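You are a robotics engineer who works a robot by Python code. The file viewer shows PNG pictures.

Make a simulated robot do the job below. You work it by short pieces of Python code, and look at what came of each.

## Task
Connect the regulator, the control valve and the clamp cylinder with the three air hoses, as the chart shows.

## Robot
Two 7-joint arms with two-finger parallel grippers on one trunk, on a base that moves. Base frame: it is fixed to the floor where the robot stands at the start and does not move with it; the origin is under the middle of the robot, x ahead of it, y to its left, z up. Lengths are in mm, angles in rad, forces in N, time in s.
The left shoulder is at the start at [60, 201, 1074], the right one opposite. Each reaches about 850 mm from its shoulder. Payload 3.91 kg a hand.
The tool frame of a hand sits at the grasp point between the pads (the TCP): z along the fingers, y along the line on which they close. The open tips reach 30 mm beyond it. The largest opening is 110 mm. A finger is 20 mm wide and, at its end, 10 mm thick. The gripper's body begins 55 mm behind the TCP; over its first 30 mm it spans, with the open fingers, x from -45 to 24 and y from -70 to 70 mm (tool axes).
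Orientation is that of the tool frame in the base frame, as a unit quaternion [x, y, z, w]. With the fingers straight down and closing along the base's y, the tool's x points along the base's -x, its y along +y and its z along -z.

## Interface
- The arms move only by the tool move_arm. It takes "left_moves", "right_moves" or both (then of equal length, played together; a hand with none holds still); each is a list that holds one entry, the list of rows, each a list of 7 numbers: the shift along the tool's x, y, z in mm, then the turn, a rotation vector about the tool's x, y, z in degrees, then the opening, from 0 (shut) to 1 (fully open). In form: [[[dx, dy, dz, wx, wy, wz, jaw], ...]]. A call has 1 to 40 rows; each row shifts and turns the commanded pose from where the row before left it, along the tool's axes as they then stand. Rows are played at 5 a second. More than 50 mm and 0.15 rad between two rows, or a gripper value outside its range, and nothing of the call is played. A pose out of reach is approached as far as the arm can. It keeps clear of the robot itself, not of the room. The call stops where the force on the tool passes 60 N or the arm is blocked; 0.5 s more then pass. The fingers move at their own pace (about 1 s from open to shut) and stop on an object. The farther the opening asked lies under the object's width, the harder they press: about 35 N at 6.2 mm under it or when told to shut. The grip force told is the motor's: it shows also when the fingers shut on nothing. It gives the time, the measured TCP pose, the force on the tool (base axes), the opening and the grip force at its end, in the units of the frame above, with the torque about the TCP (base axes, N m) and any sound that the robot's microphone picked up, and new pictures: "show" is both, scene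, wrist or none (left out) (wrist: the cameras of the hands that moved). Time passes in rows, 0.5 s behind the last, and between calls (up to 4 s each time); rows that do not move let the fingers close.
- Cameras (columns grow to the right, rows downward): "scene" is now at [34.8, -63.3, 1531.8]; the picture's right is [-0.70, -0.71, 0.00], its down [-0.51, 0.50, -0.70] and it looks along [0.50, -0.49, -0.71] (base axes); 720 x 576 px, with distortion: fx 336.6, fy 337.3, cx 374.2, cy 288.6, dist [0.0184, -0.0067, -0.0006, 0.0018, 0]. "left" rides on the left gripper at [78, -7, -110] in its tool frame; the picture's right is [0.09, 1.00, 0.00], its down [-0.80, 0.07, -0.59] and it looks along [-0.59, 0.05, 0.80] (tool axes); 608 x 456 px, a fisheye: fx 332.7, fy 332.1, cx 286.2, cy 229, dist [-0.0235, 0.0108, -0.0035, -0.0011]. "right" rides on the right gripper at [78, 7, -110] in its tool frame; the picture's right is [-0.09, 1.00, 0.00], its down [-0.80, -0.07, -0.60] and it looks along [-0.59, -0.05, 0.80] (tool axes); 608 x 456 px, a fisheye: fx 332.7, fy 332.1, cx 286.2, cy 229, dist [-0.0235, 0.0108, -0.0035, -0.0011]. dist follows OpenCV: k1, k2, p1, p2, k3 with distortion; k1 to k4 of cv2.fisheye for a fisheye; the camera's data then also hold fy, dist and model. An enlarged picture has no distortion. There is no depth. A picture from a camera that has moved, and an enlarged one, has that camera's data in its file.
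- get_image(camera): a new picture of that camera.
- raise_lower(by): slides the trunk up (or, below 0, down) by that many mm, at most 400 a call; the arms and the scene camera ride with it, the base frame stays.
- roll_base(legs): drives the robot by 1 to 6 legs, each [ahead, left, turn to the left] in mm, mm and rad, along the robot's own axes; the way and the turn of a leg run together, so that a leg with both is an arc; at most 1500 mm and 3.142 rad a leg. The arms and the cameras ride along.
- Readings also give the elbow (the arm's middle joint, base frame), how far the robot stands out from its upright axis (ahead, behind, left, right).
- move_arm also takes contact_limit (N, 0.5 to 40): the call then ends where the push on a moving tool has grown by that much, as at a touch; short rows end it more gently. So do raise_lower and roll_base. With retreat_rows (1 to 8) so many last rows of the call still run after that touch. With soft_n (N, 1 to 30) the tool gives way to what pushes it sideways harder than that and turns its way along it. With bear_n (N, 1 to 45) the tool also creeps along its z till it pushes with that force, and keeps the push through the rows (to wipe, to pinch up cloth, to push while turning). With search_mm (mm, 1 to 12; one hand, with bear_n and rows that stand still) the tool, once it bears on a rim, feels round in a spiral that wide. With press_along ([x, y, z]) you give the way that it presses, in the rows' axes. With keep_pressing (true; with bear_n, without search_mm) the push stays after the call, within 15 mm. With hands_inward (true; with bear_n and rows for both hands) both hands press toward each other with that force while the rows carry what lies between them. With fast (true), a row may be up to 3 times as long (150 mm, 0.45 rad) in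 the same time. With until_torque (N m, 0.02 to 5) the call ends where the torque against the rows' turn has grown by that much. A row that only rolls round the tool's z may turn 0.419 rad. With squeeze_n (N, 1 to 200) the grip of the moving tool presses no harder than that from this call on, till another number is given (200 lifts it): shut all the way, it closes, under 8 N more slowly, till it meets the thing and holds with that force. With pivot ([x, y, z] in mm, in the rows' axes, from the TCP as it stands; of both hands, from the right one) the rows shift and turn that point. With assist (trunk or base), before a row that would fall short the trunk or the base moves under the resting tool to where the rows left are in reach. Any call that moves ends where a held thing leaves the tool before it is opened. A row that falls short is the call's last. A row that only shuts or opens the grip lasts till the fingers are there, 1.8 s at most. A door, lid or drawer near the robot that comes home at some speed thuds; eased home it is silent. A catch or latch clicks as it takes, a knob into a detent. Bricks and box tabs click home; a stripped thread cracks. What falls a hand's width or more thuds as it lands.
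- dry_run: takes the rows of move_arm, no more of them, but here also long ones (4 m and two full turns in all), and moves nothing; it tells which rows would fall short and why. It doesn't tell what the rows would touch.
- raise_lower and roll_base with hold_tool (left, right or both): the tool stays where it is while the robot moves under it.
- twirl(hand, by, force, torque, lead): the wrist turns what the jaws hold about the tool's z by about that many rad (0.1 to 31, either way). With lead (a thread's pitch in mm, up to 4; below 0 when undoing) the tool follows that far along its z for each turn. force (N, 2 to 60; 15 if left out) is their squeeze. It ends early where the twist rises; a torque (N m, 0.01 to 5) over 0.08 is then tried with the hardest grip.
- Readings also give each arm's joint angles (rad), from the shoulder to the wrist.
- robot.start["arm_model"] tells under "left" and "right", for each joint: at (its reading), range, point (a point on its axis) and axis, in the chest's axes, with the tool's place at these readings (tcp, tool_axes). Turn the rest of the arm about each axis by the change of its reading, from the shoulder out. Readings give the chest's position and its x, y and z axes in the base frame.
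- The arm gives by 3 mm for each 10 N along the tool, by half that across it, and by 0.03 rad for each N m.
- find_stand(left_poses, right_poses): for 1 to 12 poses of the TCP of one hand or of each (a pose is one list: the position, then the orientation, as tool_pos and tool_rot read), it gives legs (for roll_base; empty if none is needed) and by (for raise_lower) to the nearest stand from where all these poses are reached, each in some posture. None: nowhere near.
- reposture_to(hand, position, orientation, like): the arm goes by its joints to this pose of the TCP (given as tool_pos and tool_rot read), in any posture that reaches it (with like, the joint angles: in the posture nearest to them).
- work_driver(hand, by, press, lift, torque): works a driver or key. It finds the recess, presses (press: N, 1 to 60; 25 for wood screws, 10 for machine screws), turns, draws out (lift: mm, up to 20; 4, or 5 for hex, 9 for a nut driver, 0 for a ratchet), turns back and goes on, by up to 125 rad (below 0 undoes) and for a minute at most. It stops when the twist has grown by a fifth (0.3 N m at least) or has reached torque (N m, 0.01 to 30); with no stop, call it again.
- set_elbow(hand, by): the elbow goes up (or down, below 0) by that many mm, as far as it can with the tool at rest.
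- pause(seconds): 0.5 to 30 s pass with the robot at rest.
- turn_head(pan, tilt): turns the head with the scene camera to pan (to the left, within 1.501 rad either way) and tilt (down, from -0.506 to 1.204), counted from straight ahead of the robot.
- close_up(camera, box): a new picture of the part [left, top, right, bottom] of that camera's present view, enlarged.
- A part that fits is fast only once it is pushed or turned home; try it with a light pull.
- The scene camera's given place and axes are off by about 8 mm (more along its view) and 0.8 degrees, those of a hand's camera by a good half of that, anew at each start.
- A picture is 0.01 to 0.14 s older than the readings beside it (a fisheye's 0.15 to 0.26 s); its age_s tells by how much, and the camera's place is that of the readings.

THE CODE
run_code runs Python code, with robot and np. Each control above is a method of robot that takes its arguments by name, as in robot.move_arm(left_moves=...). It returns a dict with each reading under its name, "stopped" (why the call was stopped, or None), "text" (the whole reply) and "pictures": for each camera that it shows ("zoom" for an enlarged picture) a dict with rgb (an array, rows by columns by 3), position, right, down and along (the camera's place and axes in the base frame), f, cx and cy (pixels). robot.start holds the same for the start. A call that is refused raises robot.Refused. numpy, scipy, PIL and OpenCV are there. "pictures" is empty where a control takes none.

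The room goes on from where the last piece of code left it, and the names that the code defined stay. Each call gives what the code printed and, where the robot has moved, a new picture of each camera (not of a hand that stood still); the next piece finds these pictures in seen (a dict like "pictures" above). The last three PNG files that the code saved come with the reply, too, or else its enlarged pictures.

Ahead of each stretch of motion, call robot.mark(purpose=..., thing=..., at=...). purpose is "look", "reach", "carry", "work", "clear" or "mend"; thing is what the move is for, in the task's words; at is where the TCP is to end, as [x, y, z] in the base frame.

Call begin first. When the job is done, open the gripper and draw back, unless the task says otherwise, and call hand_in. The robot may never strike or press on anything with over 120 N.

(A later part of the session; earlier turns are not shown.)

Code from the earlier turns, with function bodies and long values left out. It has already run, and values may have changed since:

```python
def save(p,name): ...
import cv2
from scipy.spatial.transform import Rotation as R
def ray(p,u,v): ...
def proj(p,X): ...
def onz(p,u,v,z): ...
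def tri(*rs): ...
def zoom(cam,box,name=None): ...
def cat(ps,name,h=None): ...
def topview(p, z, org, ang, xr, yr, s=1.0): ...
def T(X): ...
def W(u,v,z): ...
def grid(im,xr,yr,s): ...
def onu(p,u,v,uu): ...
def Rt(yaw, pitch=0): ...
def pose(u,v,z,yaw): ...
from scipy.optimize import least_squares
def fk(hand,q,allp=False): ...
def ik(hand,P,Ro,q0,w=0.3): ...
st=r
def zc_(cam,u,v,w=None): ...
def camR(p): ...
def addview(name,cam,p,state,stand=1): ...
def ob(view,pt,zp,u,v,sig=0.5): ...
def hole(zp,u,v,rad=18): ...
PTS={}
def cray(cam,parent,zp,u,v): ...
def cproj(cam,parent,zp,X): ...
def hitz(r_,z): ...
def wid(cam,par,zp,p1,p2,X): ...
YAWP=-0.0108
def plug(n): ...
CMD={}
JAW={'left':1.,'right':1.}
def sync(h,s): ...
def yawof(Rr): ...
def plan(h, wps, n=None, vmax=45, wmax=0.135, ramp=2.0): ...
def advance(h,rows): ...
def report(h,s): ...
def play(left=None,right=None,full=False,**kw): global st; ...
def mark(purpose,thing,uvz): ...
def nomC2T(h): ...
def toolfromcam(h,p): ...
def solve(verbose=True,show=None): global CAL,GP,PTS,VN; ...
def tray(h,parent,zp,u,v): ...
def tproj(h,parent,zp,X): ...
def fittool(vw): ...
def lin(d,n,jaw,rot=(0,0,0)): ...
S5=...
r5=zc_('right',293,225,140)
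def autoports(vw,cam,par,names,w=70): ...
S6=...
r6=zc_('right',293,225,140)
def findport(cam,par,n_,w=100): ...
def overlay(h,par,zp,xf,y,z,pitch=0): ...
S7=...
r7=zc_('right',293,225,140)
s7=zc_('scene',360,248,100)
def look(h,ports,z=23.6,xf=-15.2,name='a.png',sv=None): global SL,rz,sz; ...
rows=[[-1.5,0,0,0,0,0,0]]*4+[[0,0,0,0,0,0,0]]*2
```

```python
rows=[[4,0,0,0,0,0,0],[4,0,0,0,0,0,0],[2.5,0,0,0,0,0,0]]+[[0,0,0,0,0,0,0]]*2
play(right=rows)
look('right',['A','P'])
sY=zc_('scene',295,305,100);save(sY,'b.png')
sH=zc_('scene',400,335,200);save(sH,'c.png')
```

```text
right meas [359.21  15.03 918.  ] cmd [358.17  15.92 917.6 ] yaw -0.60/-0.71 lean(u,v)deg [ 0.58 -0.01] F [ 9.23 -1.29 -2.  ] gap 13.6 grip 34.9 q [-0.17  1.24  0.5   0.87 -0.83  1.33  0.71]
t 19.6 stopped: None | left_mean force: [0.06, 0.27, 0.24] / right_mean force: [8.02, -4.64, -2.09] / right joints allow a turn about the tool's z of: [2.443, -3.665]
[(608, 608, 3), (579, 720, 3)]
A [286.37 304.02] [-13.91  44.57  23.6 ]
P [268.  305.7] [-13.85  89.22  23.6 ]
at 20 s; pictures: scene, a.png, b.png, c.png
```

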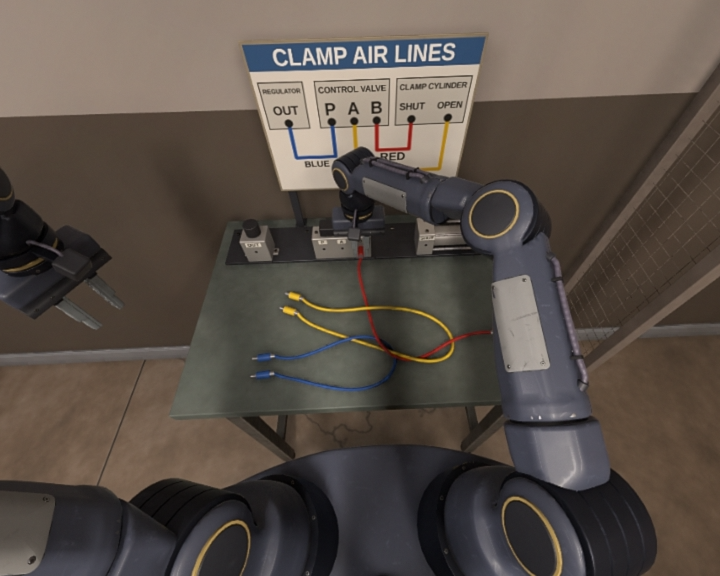

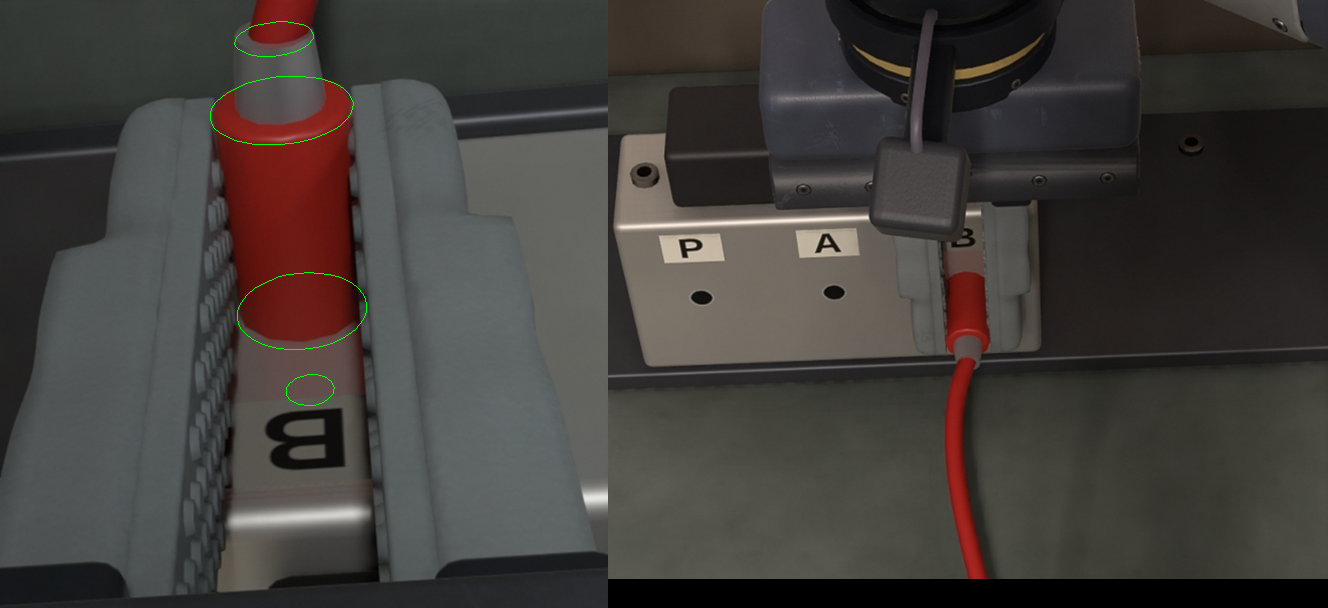

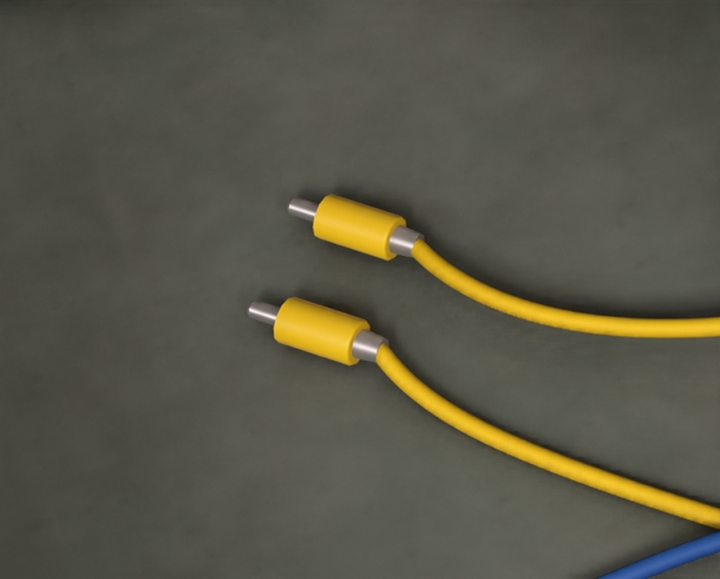

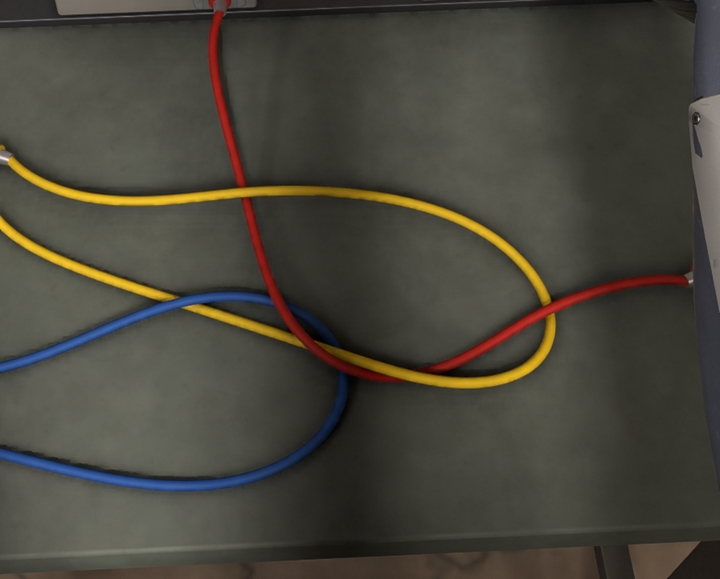

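```python
ZP=857.3
def plugfrom(cam,par,zp,t,f_,z=None):
    t=T(hitz(cray(cam,par,zp,*t),z or ZP));f_=T(hitz(cray(cam,par,zp,*f_),z or ZP));d_=t-f_;yaw=np.arctan2(d_[1],d_[0]);print('len',np.linalg.norm(d_))
    d_=np.array([np.cos(yaw),np.sin(yaw),0]);g=(t+f_)/2-d_*5.8;print(g,np.degrees(yaw));return g,yaw
g,yw=plugfrom('scene',SL['scene'],sY,(291,206),(405,242))
mark('clear','red air hose at valve port B',(350,16,950))
play(right=[[-2,0,0,0,0,0,0],[0,0,0,0,0,0,30/110]])
c0=T(CMD['right'][0])
rows=plan('right',[(c0[0]-8,c0[1],950,YAWP,30),(g[0]+15,g[1]-25,960,yw*0.8,30),(g[0],g[1],928,yw,30)],vmax=40)
print(len(rows),robot.dry_run(right_moves=[rows])['text'])
mark('reach','yellow air hose, first plug',(g[0],g[1],881))
play(right=rows)
SL=dict(right=robot.get_image(camera='right')['pictures']['right']);rz=zc_('right',300,160,130);save(rz,'a.png')
```

```text
len 41.69695755886841
[264.63 172.18 857.3 ] 66.61276322811015
right meas [358.49  16.04 917.7 ] cmd [360.17  15.9  917.6 ] yaw -0.71/-0.71 lean(u,v)deg [0. 0.] F [ 0.5   0.09 -0.9 ] gap 30.3 grip 0.0 q [-0.18  1.25  0.5   0.86 -0.82  1.34  0.7 ]
t 20.7 stopped: None | right joints allow a turn about the tool's z of: [2.443, -3.665]
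12 every row is in reach
right meas [261.37 170.93 930.3 ] cmd [264.63 172.18 928.  ] yaw 66.58/66.61 lean(u,v)deg [-0.08  0.24] F [-0.08 -0.35 -0.4 ] gap 30.3 grip 0.1 q [-0.41  1.34  0.65  0.91 -0.92  1.38 -0.12]
t 24.3 stopped: None | right joints allow a turn about the tool's z of: [3.316, -2.967]
at 24 s; pictures: scene, right, a.png
```

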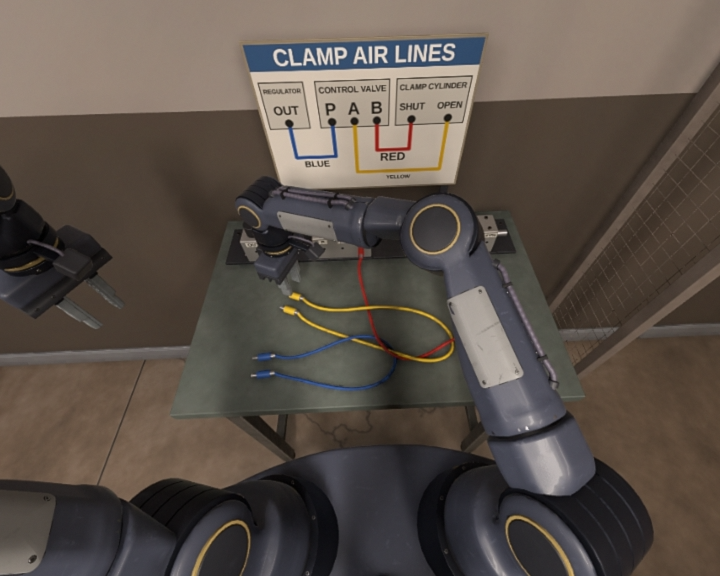

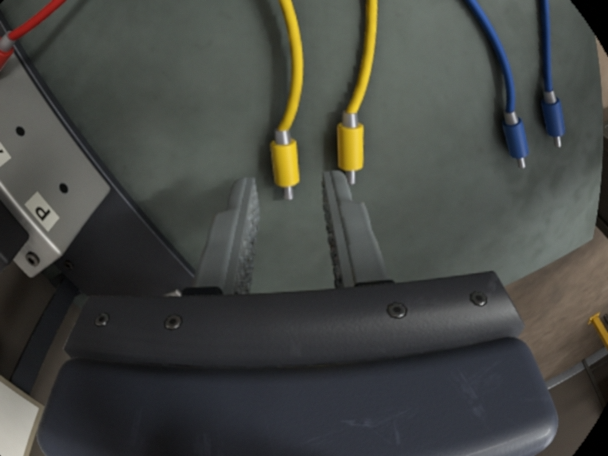

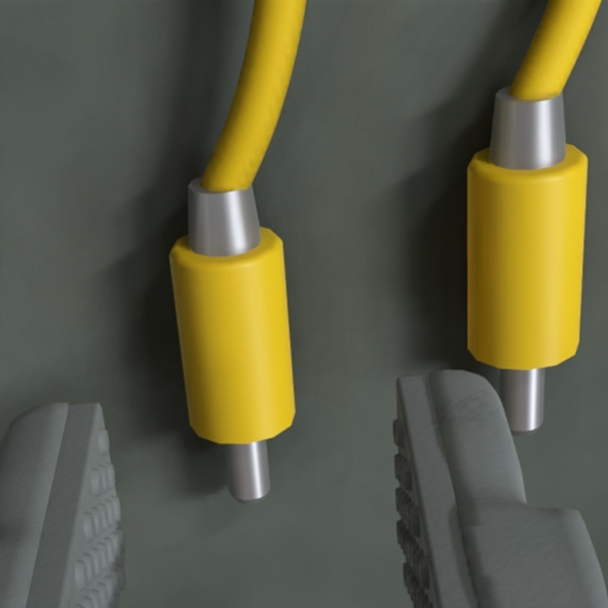

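```python
def viewfit(h,par,ports,extra=[]):
    tp0,tR0=toolfromcam(h,par);tp0=(tp0+np.array(st[h+'_tool_pos']))/2
    rs=[]
    for n_ in ports:
        zp,h_=findport(h,par,n_);rs.append((PTS[n_],tray(h,par,zp,*h_)))
    rs+=extra
    def f(x):
        tp=tp0+x[:3];tR=R.from_rotvec(x[3:]/1000).as_matrix()@tR0;res=[x/[.9,.9,.9,1.5,1.5,1.5]]
        for X,(o,d_) in rs:
            Xc=tR.T@(X-tp)-o;res.append((Xc-d_*(Xc@d_))/0.3)
        return np.concatenate(res)
    s=least_squares(f,np.zeros(6));print('viewfit',s.x,'cost',round(s.cost,2))
    return tp0+s.x[:3],R.from_rotvec(s.x[3:]/1000).as_matrix()@tR0
def plugtool(h,par,zp,t,f_,ports=[]):
    tp,tR=viewfit(h,par,ports);z=tp[2]-ZP
    t=hitz(tray(h,par,zp,*t),z);f_=hitz(tray(h,par,zp,*f_),z);d_=f_-t
    print('tool',T(tp),'tip',t,'ferr',f_,'len',np.linalg.norm(d_),'ang',np.degrees(np.arctan2(d_[1],d_[0])))
    return (t+f_)/2+d_/np.linalg.norm(d_)*6.0,np.degrees(np.arctan2(d_[1],d_[0]))
gt,an=plugtool('right',SL['right'],rz,(250,491),(223,217),['A','P']);print(gt,an)
```

```text
viewfit [ 0.41 -0.51  0.69 -0.29 -0.18  0.04] cost 0.62
tool [261.95 170.4  930.61] tip [-29.14  -3.    73.31] ferr [12.27 -2.8  73.31] len 41.41591243348953 ang 0.2843939348299855
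[-2.44 -2.87 73.31] 0.2843939348299855
at 24 s; pictures: 111_zoom.png, 112_zoom.png
```

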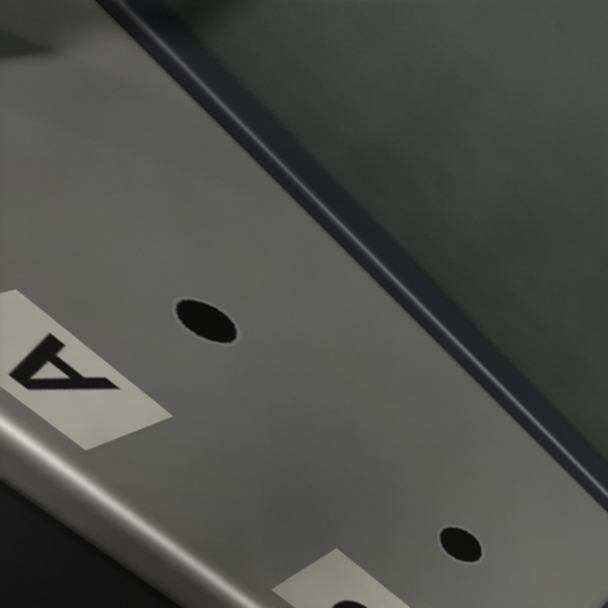

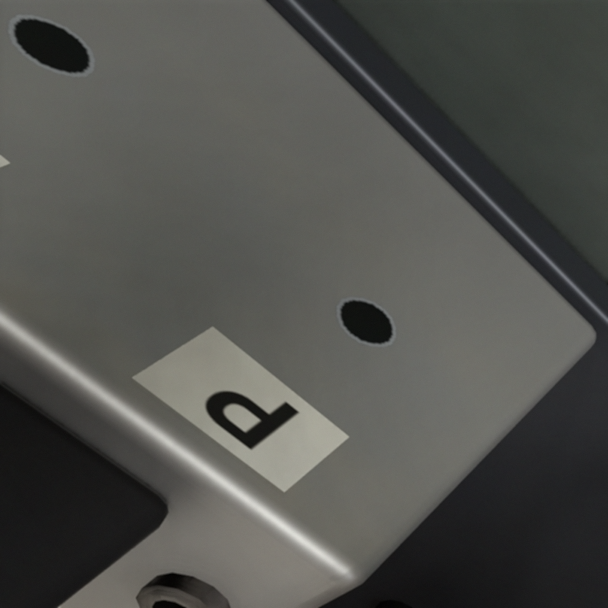

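```python
CMD['right']=(W(261.95,170.4,930.6),R.from_quat(st['right_tool_rot']))
def grasp(h,gt,an,zin=24.0):
    rows=lin([gt[0],gt[1],gt[2]-zin],4,JAW[h],(0,0,an))+[[0,0,0,0,0,0,0.]]
    play(**{h:rows});look(h,[],zin)
grasp('right',gt,an)
```

```text
right meas [265.25 172.79 880.5 ] cmd [265.49 171.7  881.29] yaw 66.58/66.30 lean(u,v)deg [-0.15  0.65] F [ 0.22 -0.56  0.4 ] gap 13.4 grip 35.2 q [-0.39  1.42  0.65  0.91 -0.97  1.3  -0.11]
t 26.3 stopped: None | right joints allow a turn about the tool's z of: [3.316, -2.967]
[(608, 608, 3), (579, 720, 3)]
at 26 s; pictures: scene, right, a.png
```

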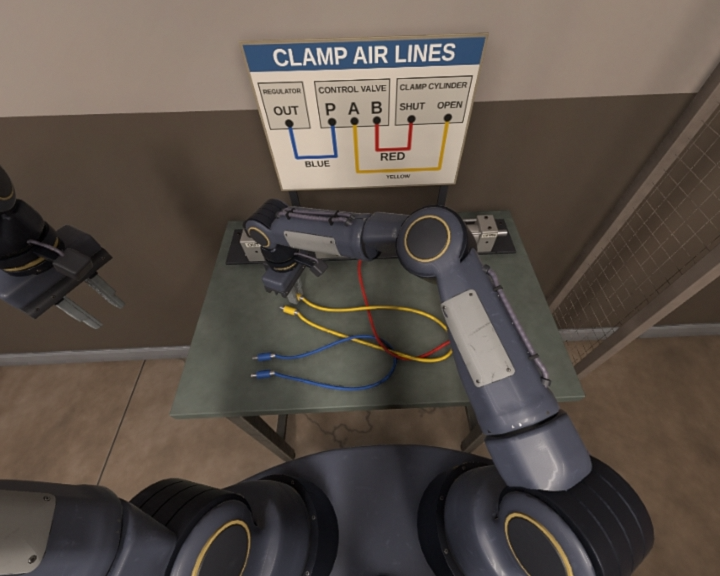

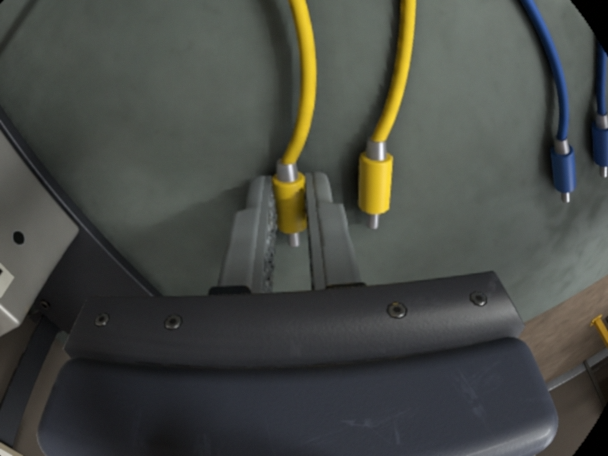

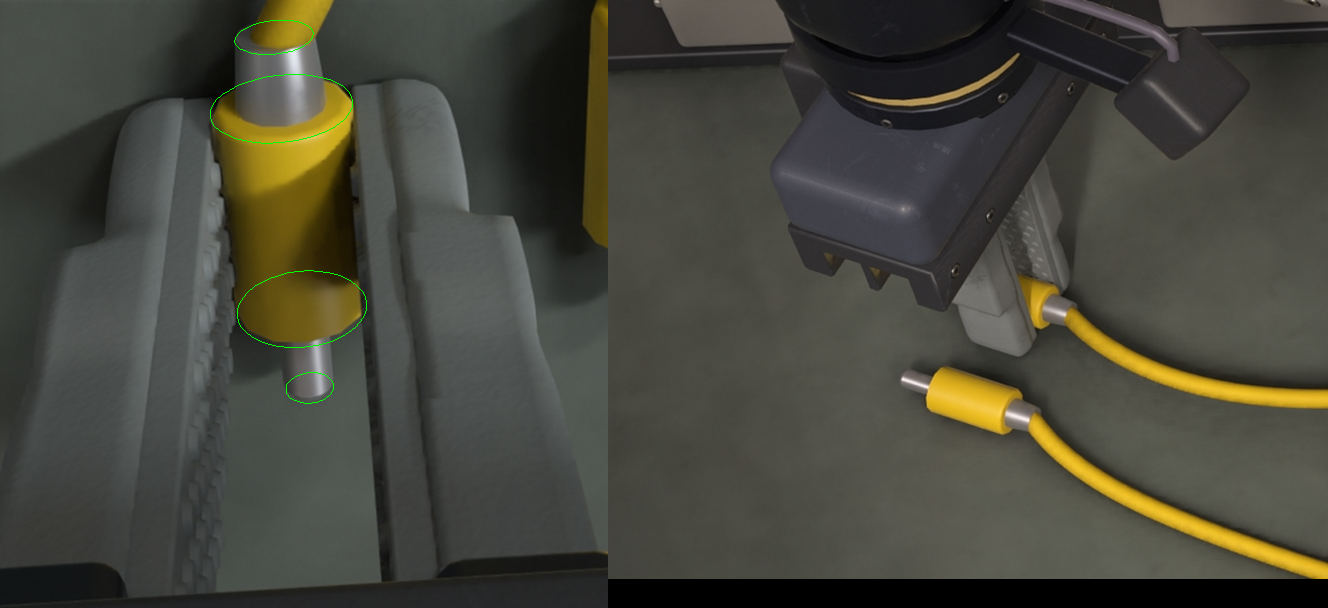

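```python
Pp=T(PTS['OPEN']);pre=(Pp[0]-27-13,Pp[1]+0.4,Pp[2]+23.7)
mark('carry','yellow air hose to cylinder port OPEN',(Pp[0]-15,Pp[1],Pp[2]+24))
rows=plan('right',[(268,160,935,np.radians(60),0),(298,40,1005,np.radians(25),0),(305,-150,1000,np.radians(-3),0),(314,-280,940,YAWP-0.02,0),(*pre,YAWP,0)],vmax=38)
print(len(rows),robot.dry_run(right_moves=[rows])['text'])
play(right=rows)
look('right',['OPEN'])
```

```text
18 every row is in reach
right meas [ 332.46 -293.42  915.1 ] cmd [ 331.41 -293.72  917.59] yaw -0.49/-0.62 lean(u,v)deg [-0.27  0.18] F [ 0.46  0.18 -0.8 ] gap 13.4 grip 35.3 q [ 0.41  0.91  0.5   1.2  -0.8   1.2   0.26]
t 31.0 stopped: None | right joints allow a turn about the tool's z of: [3.665, -3.316]
[(608, 608, 3), (579, 720, 3)]
OPEN [298.92 282.9 ] [-39.9   -2.23  23.6 ]
at 31 s; pictures: scene, right, a.png
```

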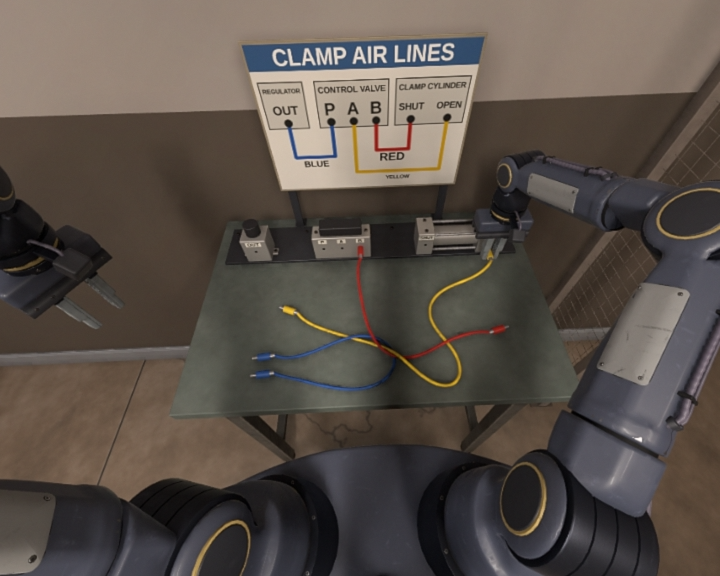

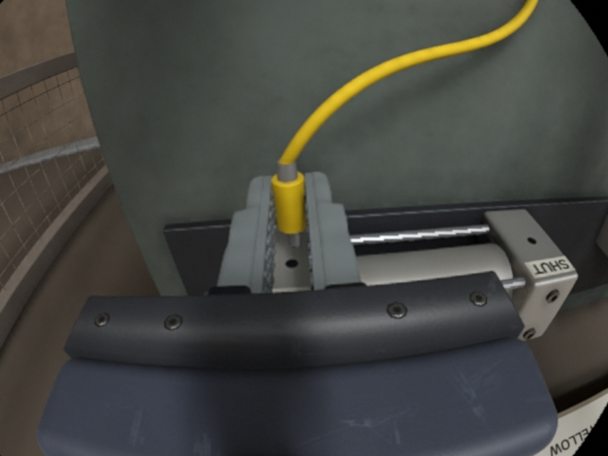

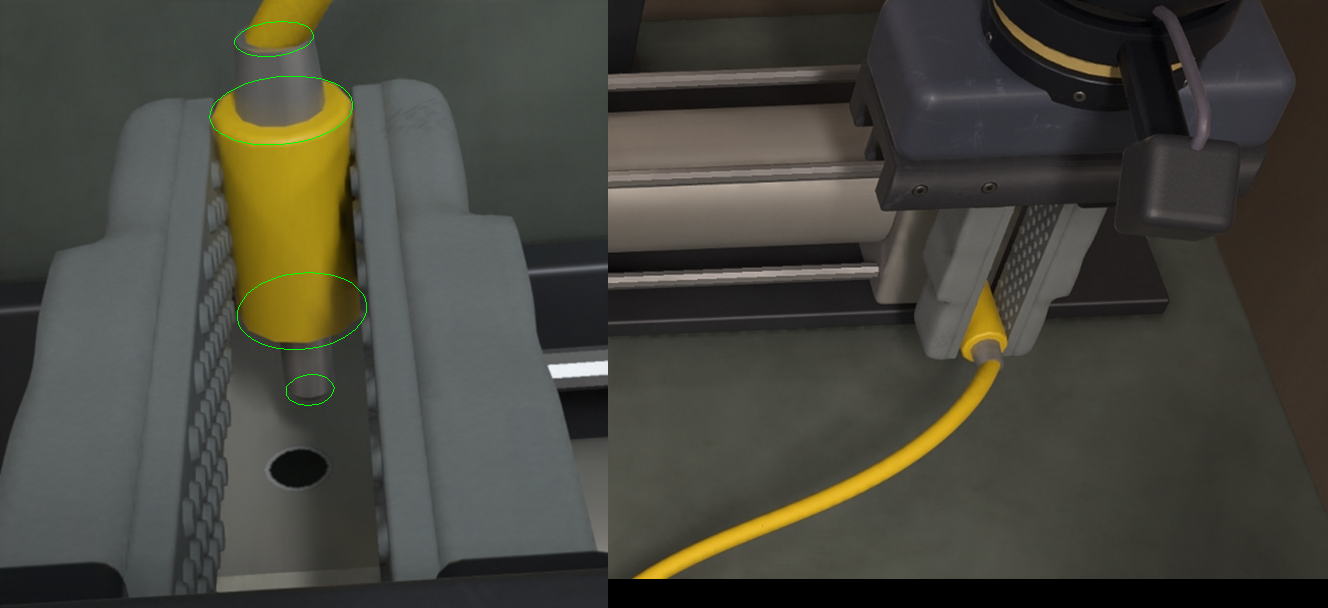

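```python
def addports(vw,h,ports):
    addview(vw,h,SL[h],st)
    for n_ in ports:
        zp,h_=findport(h,SL[h],n_);ob(vw,n_,zp,*h_,.2)
    solve(False);tp,tR=fittool(vw);print('tool',T(tp),'cam',T(toolfromcam(h,SL[h])[0]),'read',T(st[h+'_tool_pos']))
    for n_ in ports: print(n_,T(PTS[n_]),'in tool',tR.T@(PTS[n_]-tp))
    print('axis in tool',(tR.T@Rt(YAWP).apply([-1,0,0])*1000))
    return tp,tR
tp,tR=addports('r8','right',['OPEN','SHUT'])
for z in (22,23,24):
    q=[hitz(tray('right',SL['right'],zp,*h_),z) for zp,h_ in (findport('right',SL['right'],'OPEN'),findport('right',SL['right'],'SHUT'))];print(z,q,np.linalg.norm(q[0]-q[1]))
print(hitz(tray('right',SL['right'],rz,308,388),23.6),hitz(tray('right',SL['right'],rz,275,37),23.6))
save(sz,'a.png')
```

```text
tool [ 333.42 -291.86  915.34] cam [ 332.77 -291.85  914.42] read [ 332.46 -293.42  915.1 ]
OPEN [ 371.48 -294.24  893.44] in tool [-38.14  -2.14  21.77]
SHUT [ 373.11 -144.71  893.53] in tool [-38.63 147.39  22.09]
axis in tool [-999.99   -3.14   -3.19]
22 [array([-38.36,  -2.27,  22.  ]), array([-38.43, 147.18,  22.  ])] 149.45516710393017
23 [array([-39.27,  -2.28,  23.  ]), array([-39.34, 148.27,  23.  ])] 150.55267409924966
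24 [array([-40.18,  -2.3 ,  24.  ]), array([-40.25, 149.37,  24.  ])] 151.67039727107317
[-26.96  -0.18  23.6 ] [18.9   0.16 23.6 ]
at 31 s; pictures: a.png
```

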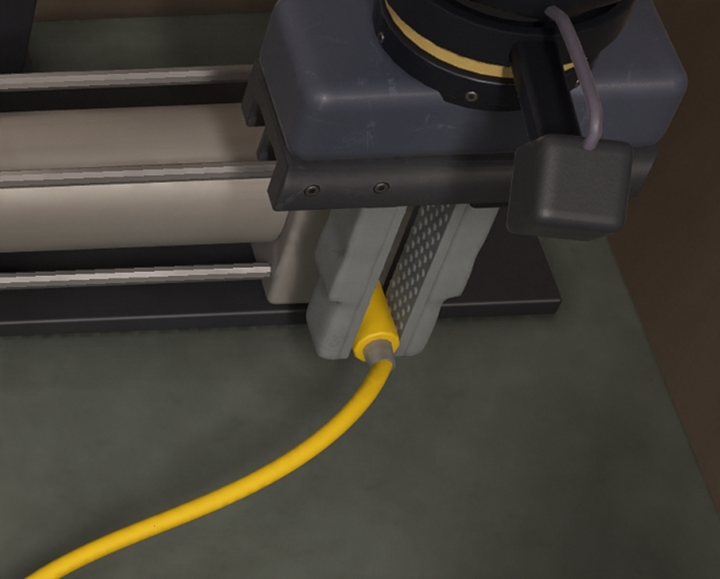

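```python
def insert(h,face,dy,dz,flush=-14.0,press=8.5):
    tot=flush-face; a=tot-4.5   # stop short of the seal
    fr=np.array([.4,.6]);first=min(7.,tot-16)
    rows=[[-first*f_,dy*f_,dz*f_,0,0,0,0] for f_ in fr]+[[-(a-first)/4,0,0,0,0,0,0]]*4
    s=play(**{h:[[float(x) for x in r_] for r_ in rows]},contact_limit=7)
    if s['stopped']: return False
    b_=4.5+press
    s=play(**{h:[[-b_*f_,0,0,0,0,0,0] for f_ in (.25,.25,.2,.17,.13)]+[[0,0,0,0,0,0,0]]*2},contact_limit=32)
    return 'snap' in s['text']
def tug(h,d=10.5):
    return play(**{h:[[d*f_,0,0,0,0,0,0] for f_ in (.38,.38,.24)]+[[0,0,0,0,0,0,0]]*2})
mark('work','yellow air hose into cylinder port OPEN',(Pp[0]-14,Pp[1],Pp[2]+23.5))
ok=insert('right',-38.3,-2.0,-1.4);print(ok)
if ok: tug('right')
look('right',['SHUT'])
sR=zc_('scene',495,328,100);save(sR,'b.png')
```

```text
right meas [ 347.46 -294.34  917.6 ] cmd [ 351.19 -295.94  918.99] yaw -0.49/-0.62 lean(u,v)deg [-0.15  0.2 ] F [ 1.11 -0.1   2.2 ] gap 13.4 grip 35.0 q [ 0.39  0.94  0.49  1.13 -0.79  1.23  0.23]
t 33.0 stopped: stopped in row 6 (right hand): the force on the tool changed by as much as was asked; the commanded pose now lies on the row's line, as far along as the tool got | right joints allow a turn about the tool's z of: [3.491, -3.316] / stopped in row 6 (right hand): the force on the tool changed by as much as was asked; the commanded pose now lies on the row's line, as far along as the tool got
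False
[(608, 608, 3), (579, 720, 3)]
SHUT [242.56 299.9 ] [-23.47 148.37  23.6 ]
at 33 s; pictures: scene, right, a.png, b.png
```

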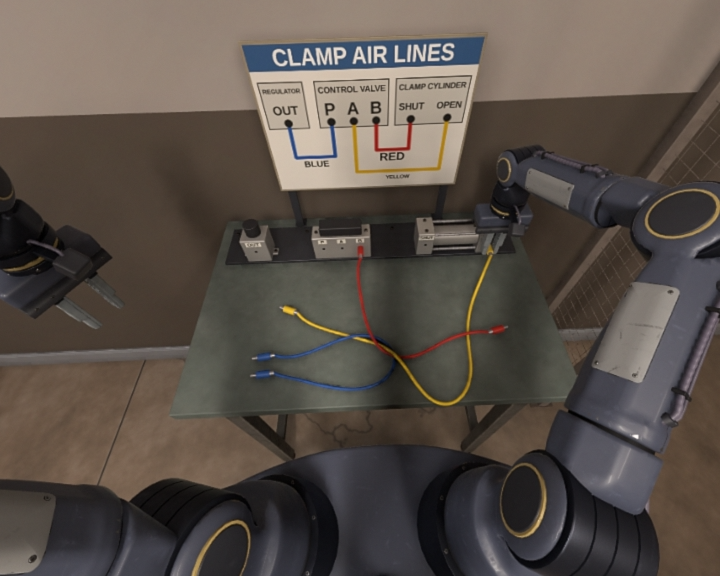

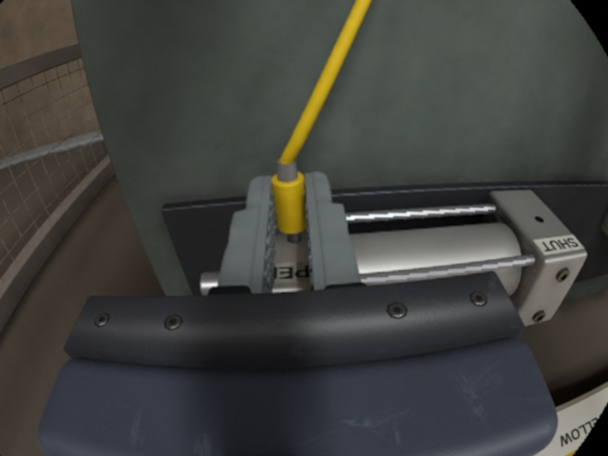

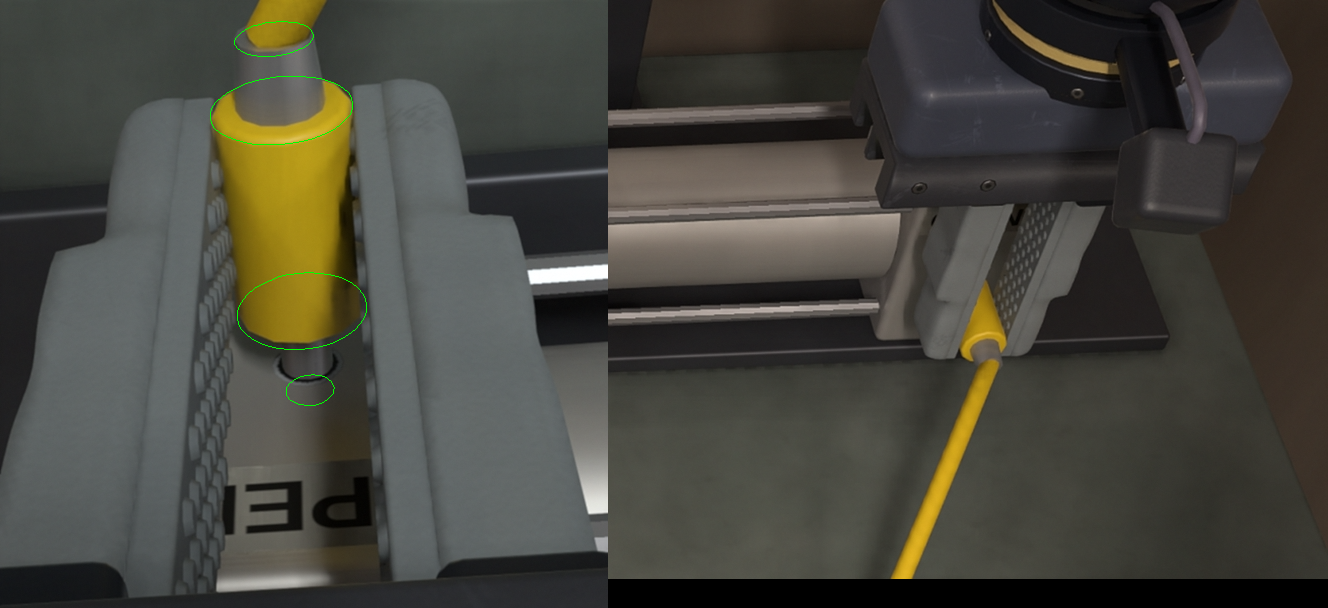

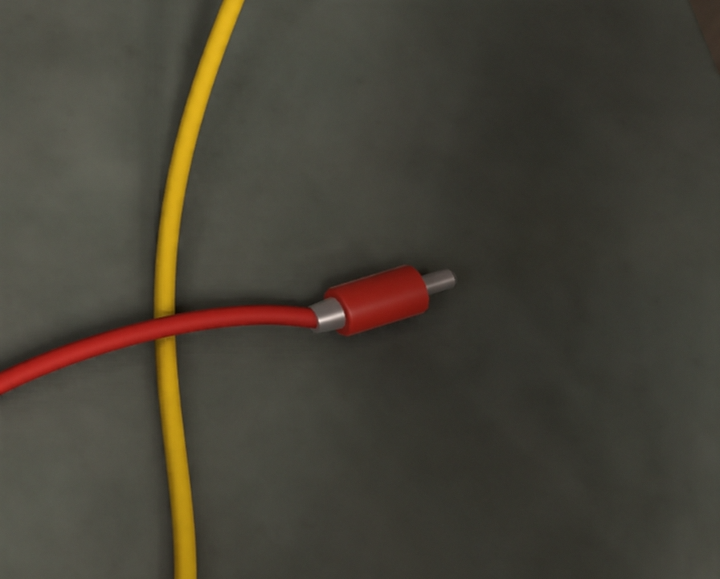

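```python
rows=[[-3.5,0,-0.3,0,0,0,0],[-3.5,0,0,0,0,0,0],[-3.5,0,0,0,0,0,0],[-3,0,0,0,0,0,0],[-2.5,0,0,0,0,0,0],[-2,0,0,0,0,0,0]]+[[0,0,0,0,0,0,0]]*2
s=play(right=rows,contact_limit=32)
if 'snap' in s['text'] and not s['stopped']: tug('right')
look('right',['SHUT'])
sR=zc_('scene',495,328,100);save(sR,'b.png')
```

```text
right meas [ 355.11 -296.26  918.2 ] cmd [ 365.46 -294.5   917.85] yaw -0.49/-0.49 lean(u,v)deg [-1.08  0.15] F [-18.48  -0.34   6.6 ] gap 13.4 grip 35.1 q [ 0.36  0.98  0.49  1.03 -0.79  1.29  0.2 ]
t 34.8 stopped: None | left_mean force: [-0.1, -0.12, 0.22] / right_mean force: [-17.26, 7.04, 7.05] / right joints allow a turn about the tool's z of: [3.491, -3.316] / heard: snap
right meas [ 354.6  -296.35  917.7 ] cmd [ 354.96 -294.41  917.88] yaw -0.36/-0.49 lean(u,v)deg [0.2  0.15] F [ 4.99 -0.38  1.2 ] gap 13.4 grip 35.5 q [ 0.38  0.96  0.49  1.08 -0.79  1.25  0.21]
t 35.9 stopped: None | left_mean force: [0.15, 0.24, 0.02] / right_mean force: [3.74, -1.41, 1.33] / right joints allow a turn about the tool's z of: [3.491, -3.316]
[(608, 608, 3), (579, 720, 3)]
SHUT [238.32 319.5 ] [-14.52 148.31  23.6 ]
at 36 s; pictures: scene, right, a.png, b.png
```

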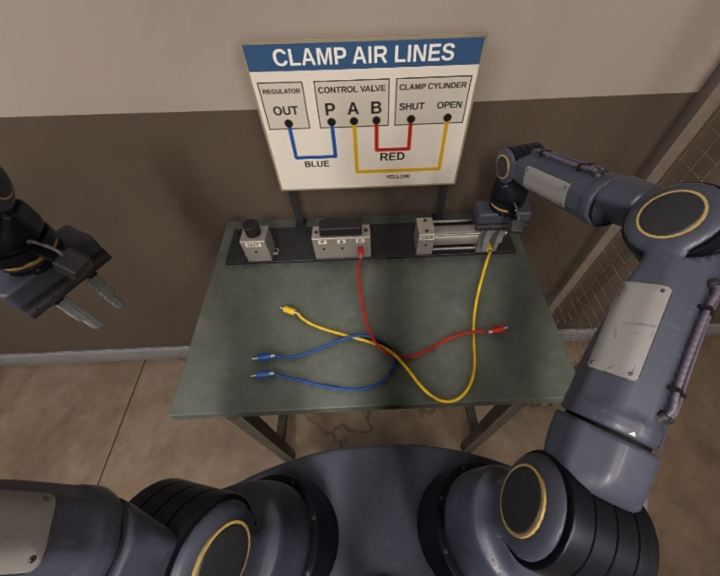

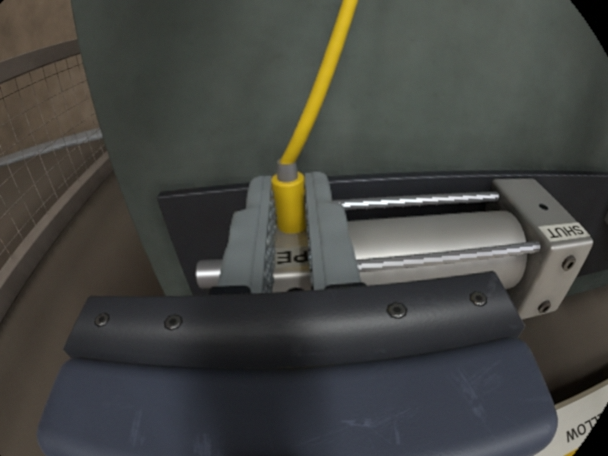

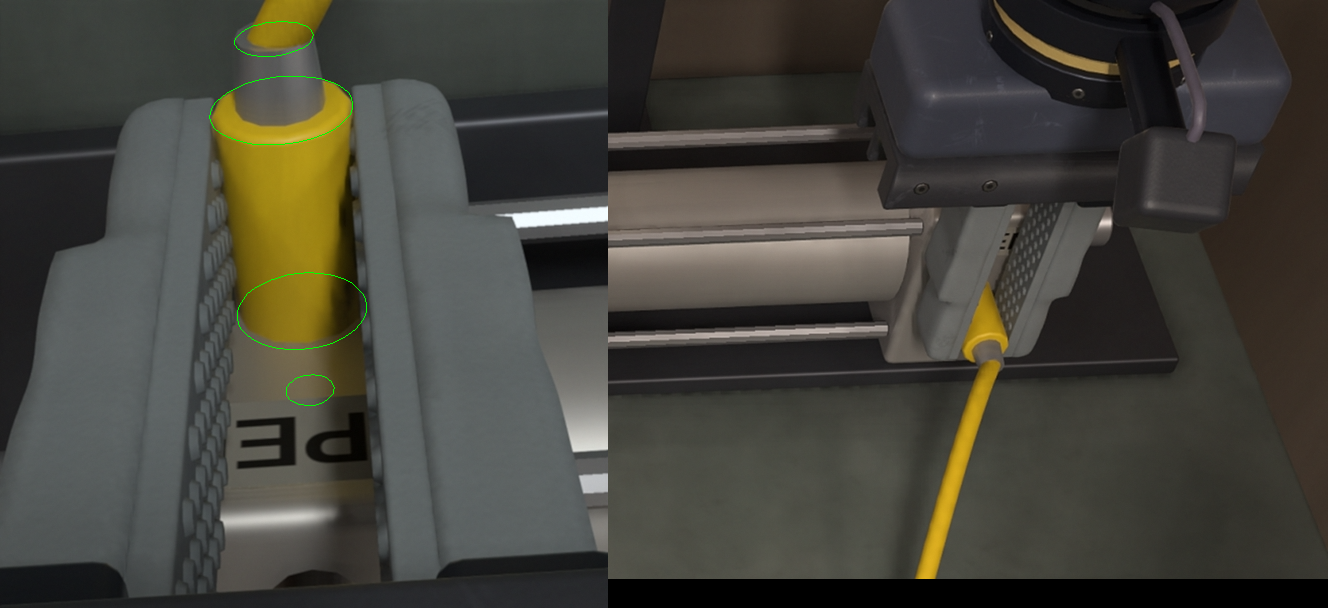

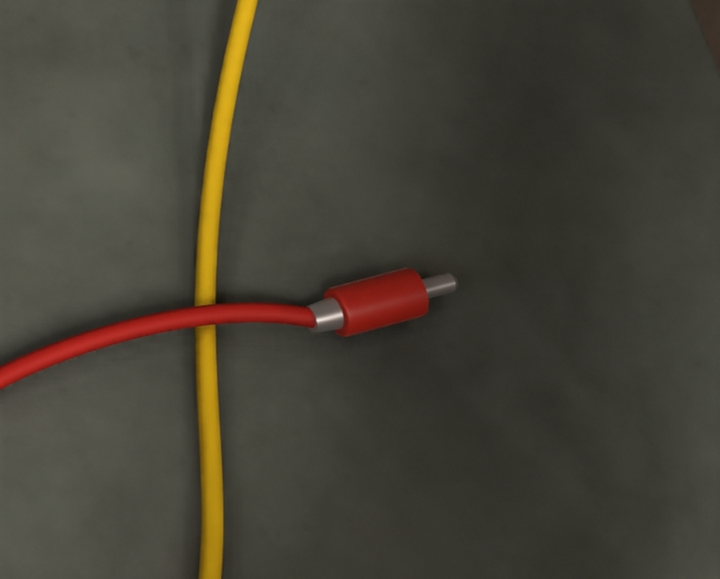

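```python
g,yw=plugfrom('scene',SL['scene'],sR,(454,280),(327,315))
c0=T(CMD['right'][0])
mark('clear','yellow air hose at cylinder port OPEN',(c0[0]-8,c0[1],950))
play(right=[[-1,0,0,0,0,0,0],[0,0,0,0,0,0,30/110]])
rows=plan('right',[(c0[0]-8,c0[1],950,YAWP,30),(g[0]+30,g[1]-3,960,yw*0.82,30),(g[0],g[1],928,yw,30)],vmax=40)
print(len(rows),robot.dry_run(right_moves=[rows])['text'])
mark('reach','red air hose, second plug',(g[0],g[1],881))
play(right=rows)
SL=dict(right=robot.get_image(camera='right')['pictures']['right']);rz=zc_('right',295,160,130);save(rz,'a.png')
```

```text
len 41.790437297492616
[ 149.76 -270.18  857.3 ] -77.02439754009202
right meas [ 353.96 -295.53  916.9 ] cmd [ 355.96 -294.42  917.88] yaw -0.36/-0.49 lean(u,v)deg [-0.15  0.2 ] F [ 0.31 -0.52 -0.1 ] gap 29.6 grip 0.0 q [ 0.38  0.96  0.49  1.07 -0.79  1.25  0.21]
t 36.9 stopped: None | right joints allow a turn about the tool's z of: [3.491, -3.316]
13 every row is in reach
right meas [ 148.31 -270.24  927.9 ] cmd [ 149.76 -270.18  928.  ] yaw -76.78/-77.02 lean(u,v)deg [ 0.1  -0.05] F [-0.84  0.21  0.  ] gap 29.6 grip 0.0 q [ 0.34  0.41  0.23  2.   -0.64  0.8   1.68]
t 39.9 stopped: None | right joints allow a turn about the tool's z of: [2.793, -5.061]
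at 40 s; pictures: scene, right, a.png
```

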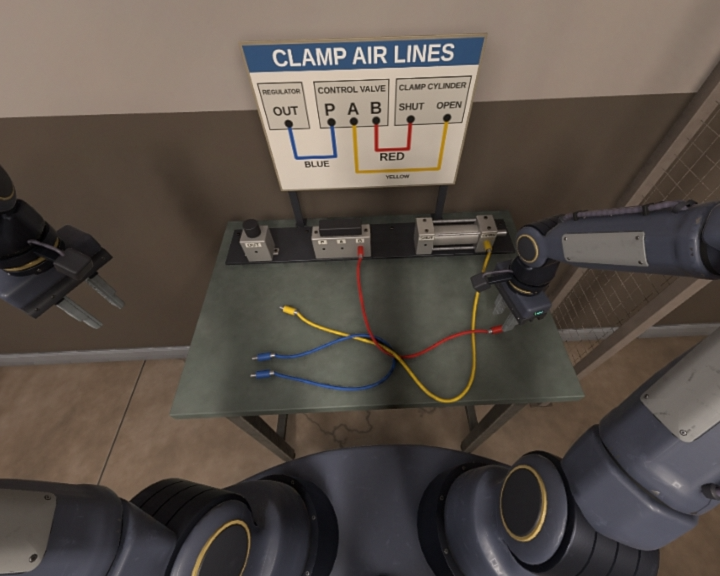

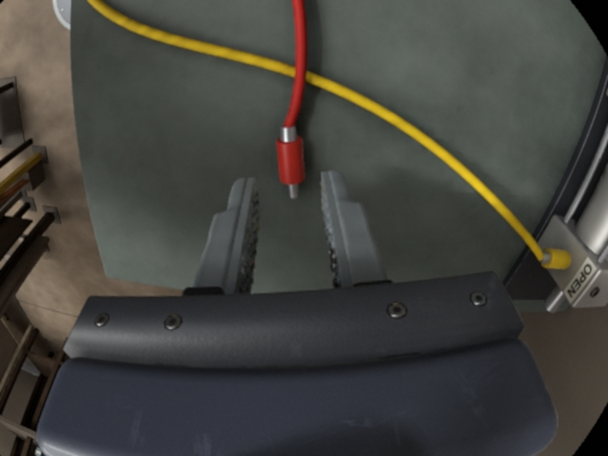

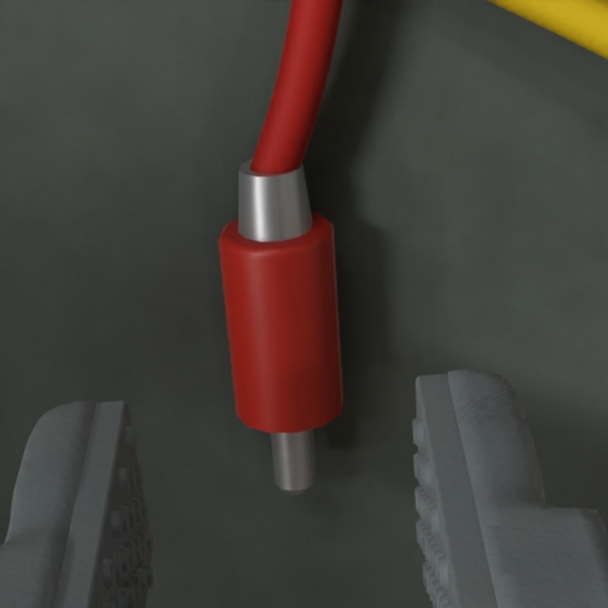

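```python
ZP=857.0
gt,an=plugtool('right',SL['right'],rz,(294,482),(274,200));print(gt,an)
assert abs(gt[0])<5 and abs(gt[1])<5 and 68<gt[2]<75
grasp('right',gt,an)
```

```text
viewfit [0. 0. 0. 0. 0. 0.] cost 0.0
tool [ 147.76 -270.79  927.06] tip [-25.97   0.19  70.06] ferr [15.22  1.02 70.06] len 41.20087580933323 ang 1.1624054779312218
[ 0.62  0.73 70.06] 1.1624054779312218
right meas [ 148.68 -270.1   881.7 ] cmd [ 150.33 -269.42  881.94] yaw -78.16/-78.19 lean(u,v)deg [0. 0.] F [0.19 0.07 0.1 ] gap 13.9 grip 34.5 q [ 0.35  0.53  0.19  2.   -0.74  0.69  1.78]
t 41.7 stopped: None | right joints allow a turn about the tool's z of: [2.793, -5.061]
[(608, 608, 3), (579, 720, 3)]
at 42 s; pictures: scene, right, a.png
```

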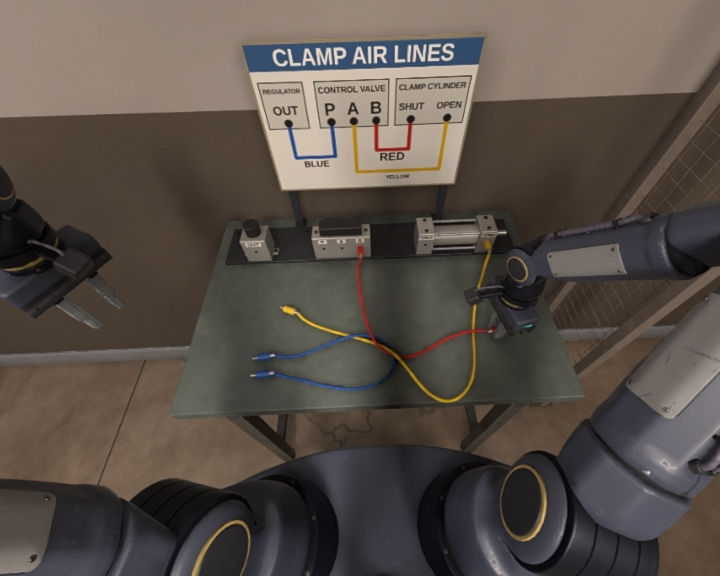

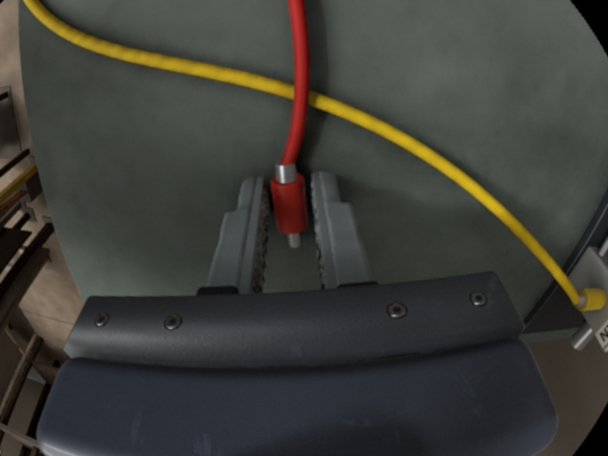

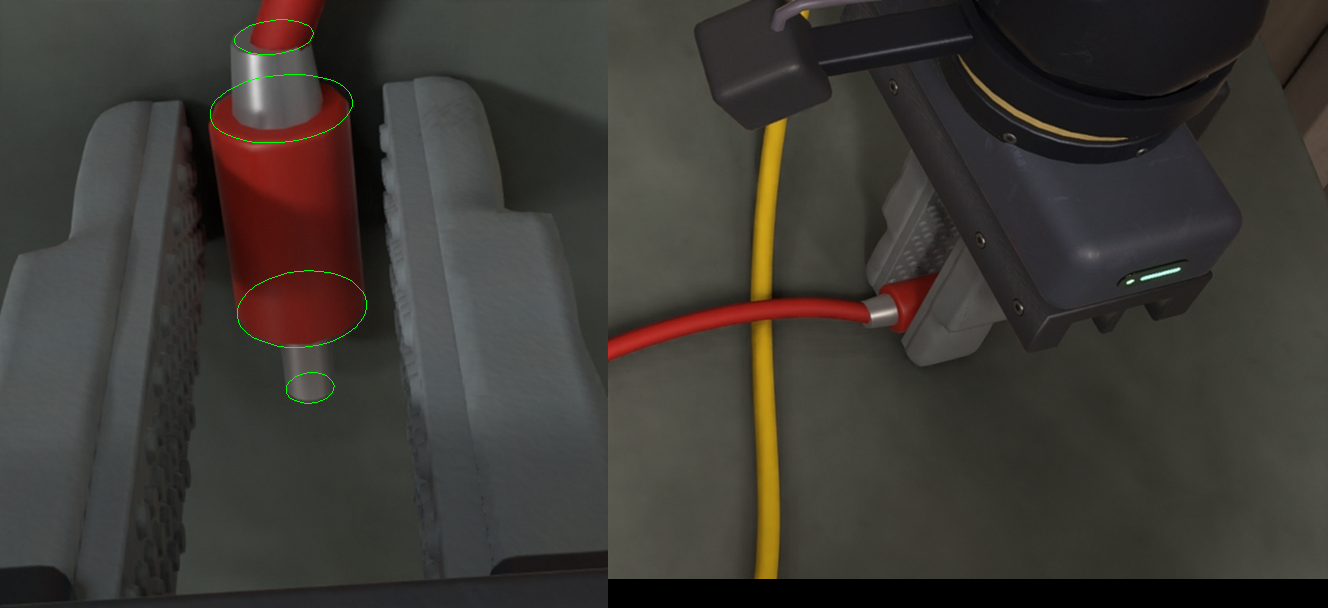

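```python
print('cam z at grasp',T(toolfromcam('right',SL['right'])[0]))
Pp=T(PTS['SHUT']);pre=(Pp[0]-27-14,Pp[1],Pp[2]+24.5)
mark('carry','red air hose to cylinder port SHUT',(Pp[0]-15,Pp[1],Pp[2]+24))
rows=plan('right',[(155,-266,920,np.radians(-72),0),(245,-200,938,np.radians(-30),0),(312,-150,923,YAWP-0.04,0),(*pre,YAWP,0)],vmax=34)
print(len(rows),robot.dry_run(right_moves=[rows])['text'])
play(right=rows)
look('right',['SHUT'],24.2)
```

```text
cam z at grasp [ 150.49 -269.44  879.71]
13 every row is in reach
right meas [ 331.44 -144.26  916.5 ] cmd [ 332.11 -144.71  918.03] yaw -0.36/-0.62 lean(u,v)deg [0.23 0.04] F [ 0.05 -0.41 -0.2 ] gap 13.9 grip 35.2 q [ 0.16  0.98  0.52  1.26 -0.84  1.19  0.58]
t 44.7 stopped: None | right joints allow a turn about the tool's z of: [3.316, -3.665]
[(608, 608, 3), (579, 720, 3)]
SHUT [305.55 289.49] [-43.9    0.89  24.2 ]
at 45 s; pictures: scene, right, a.png
```

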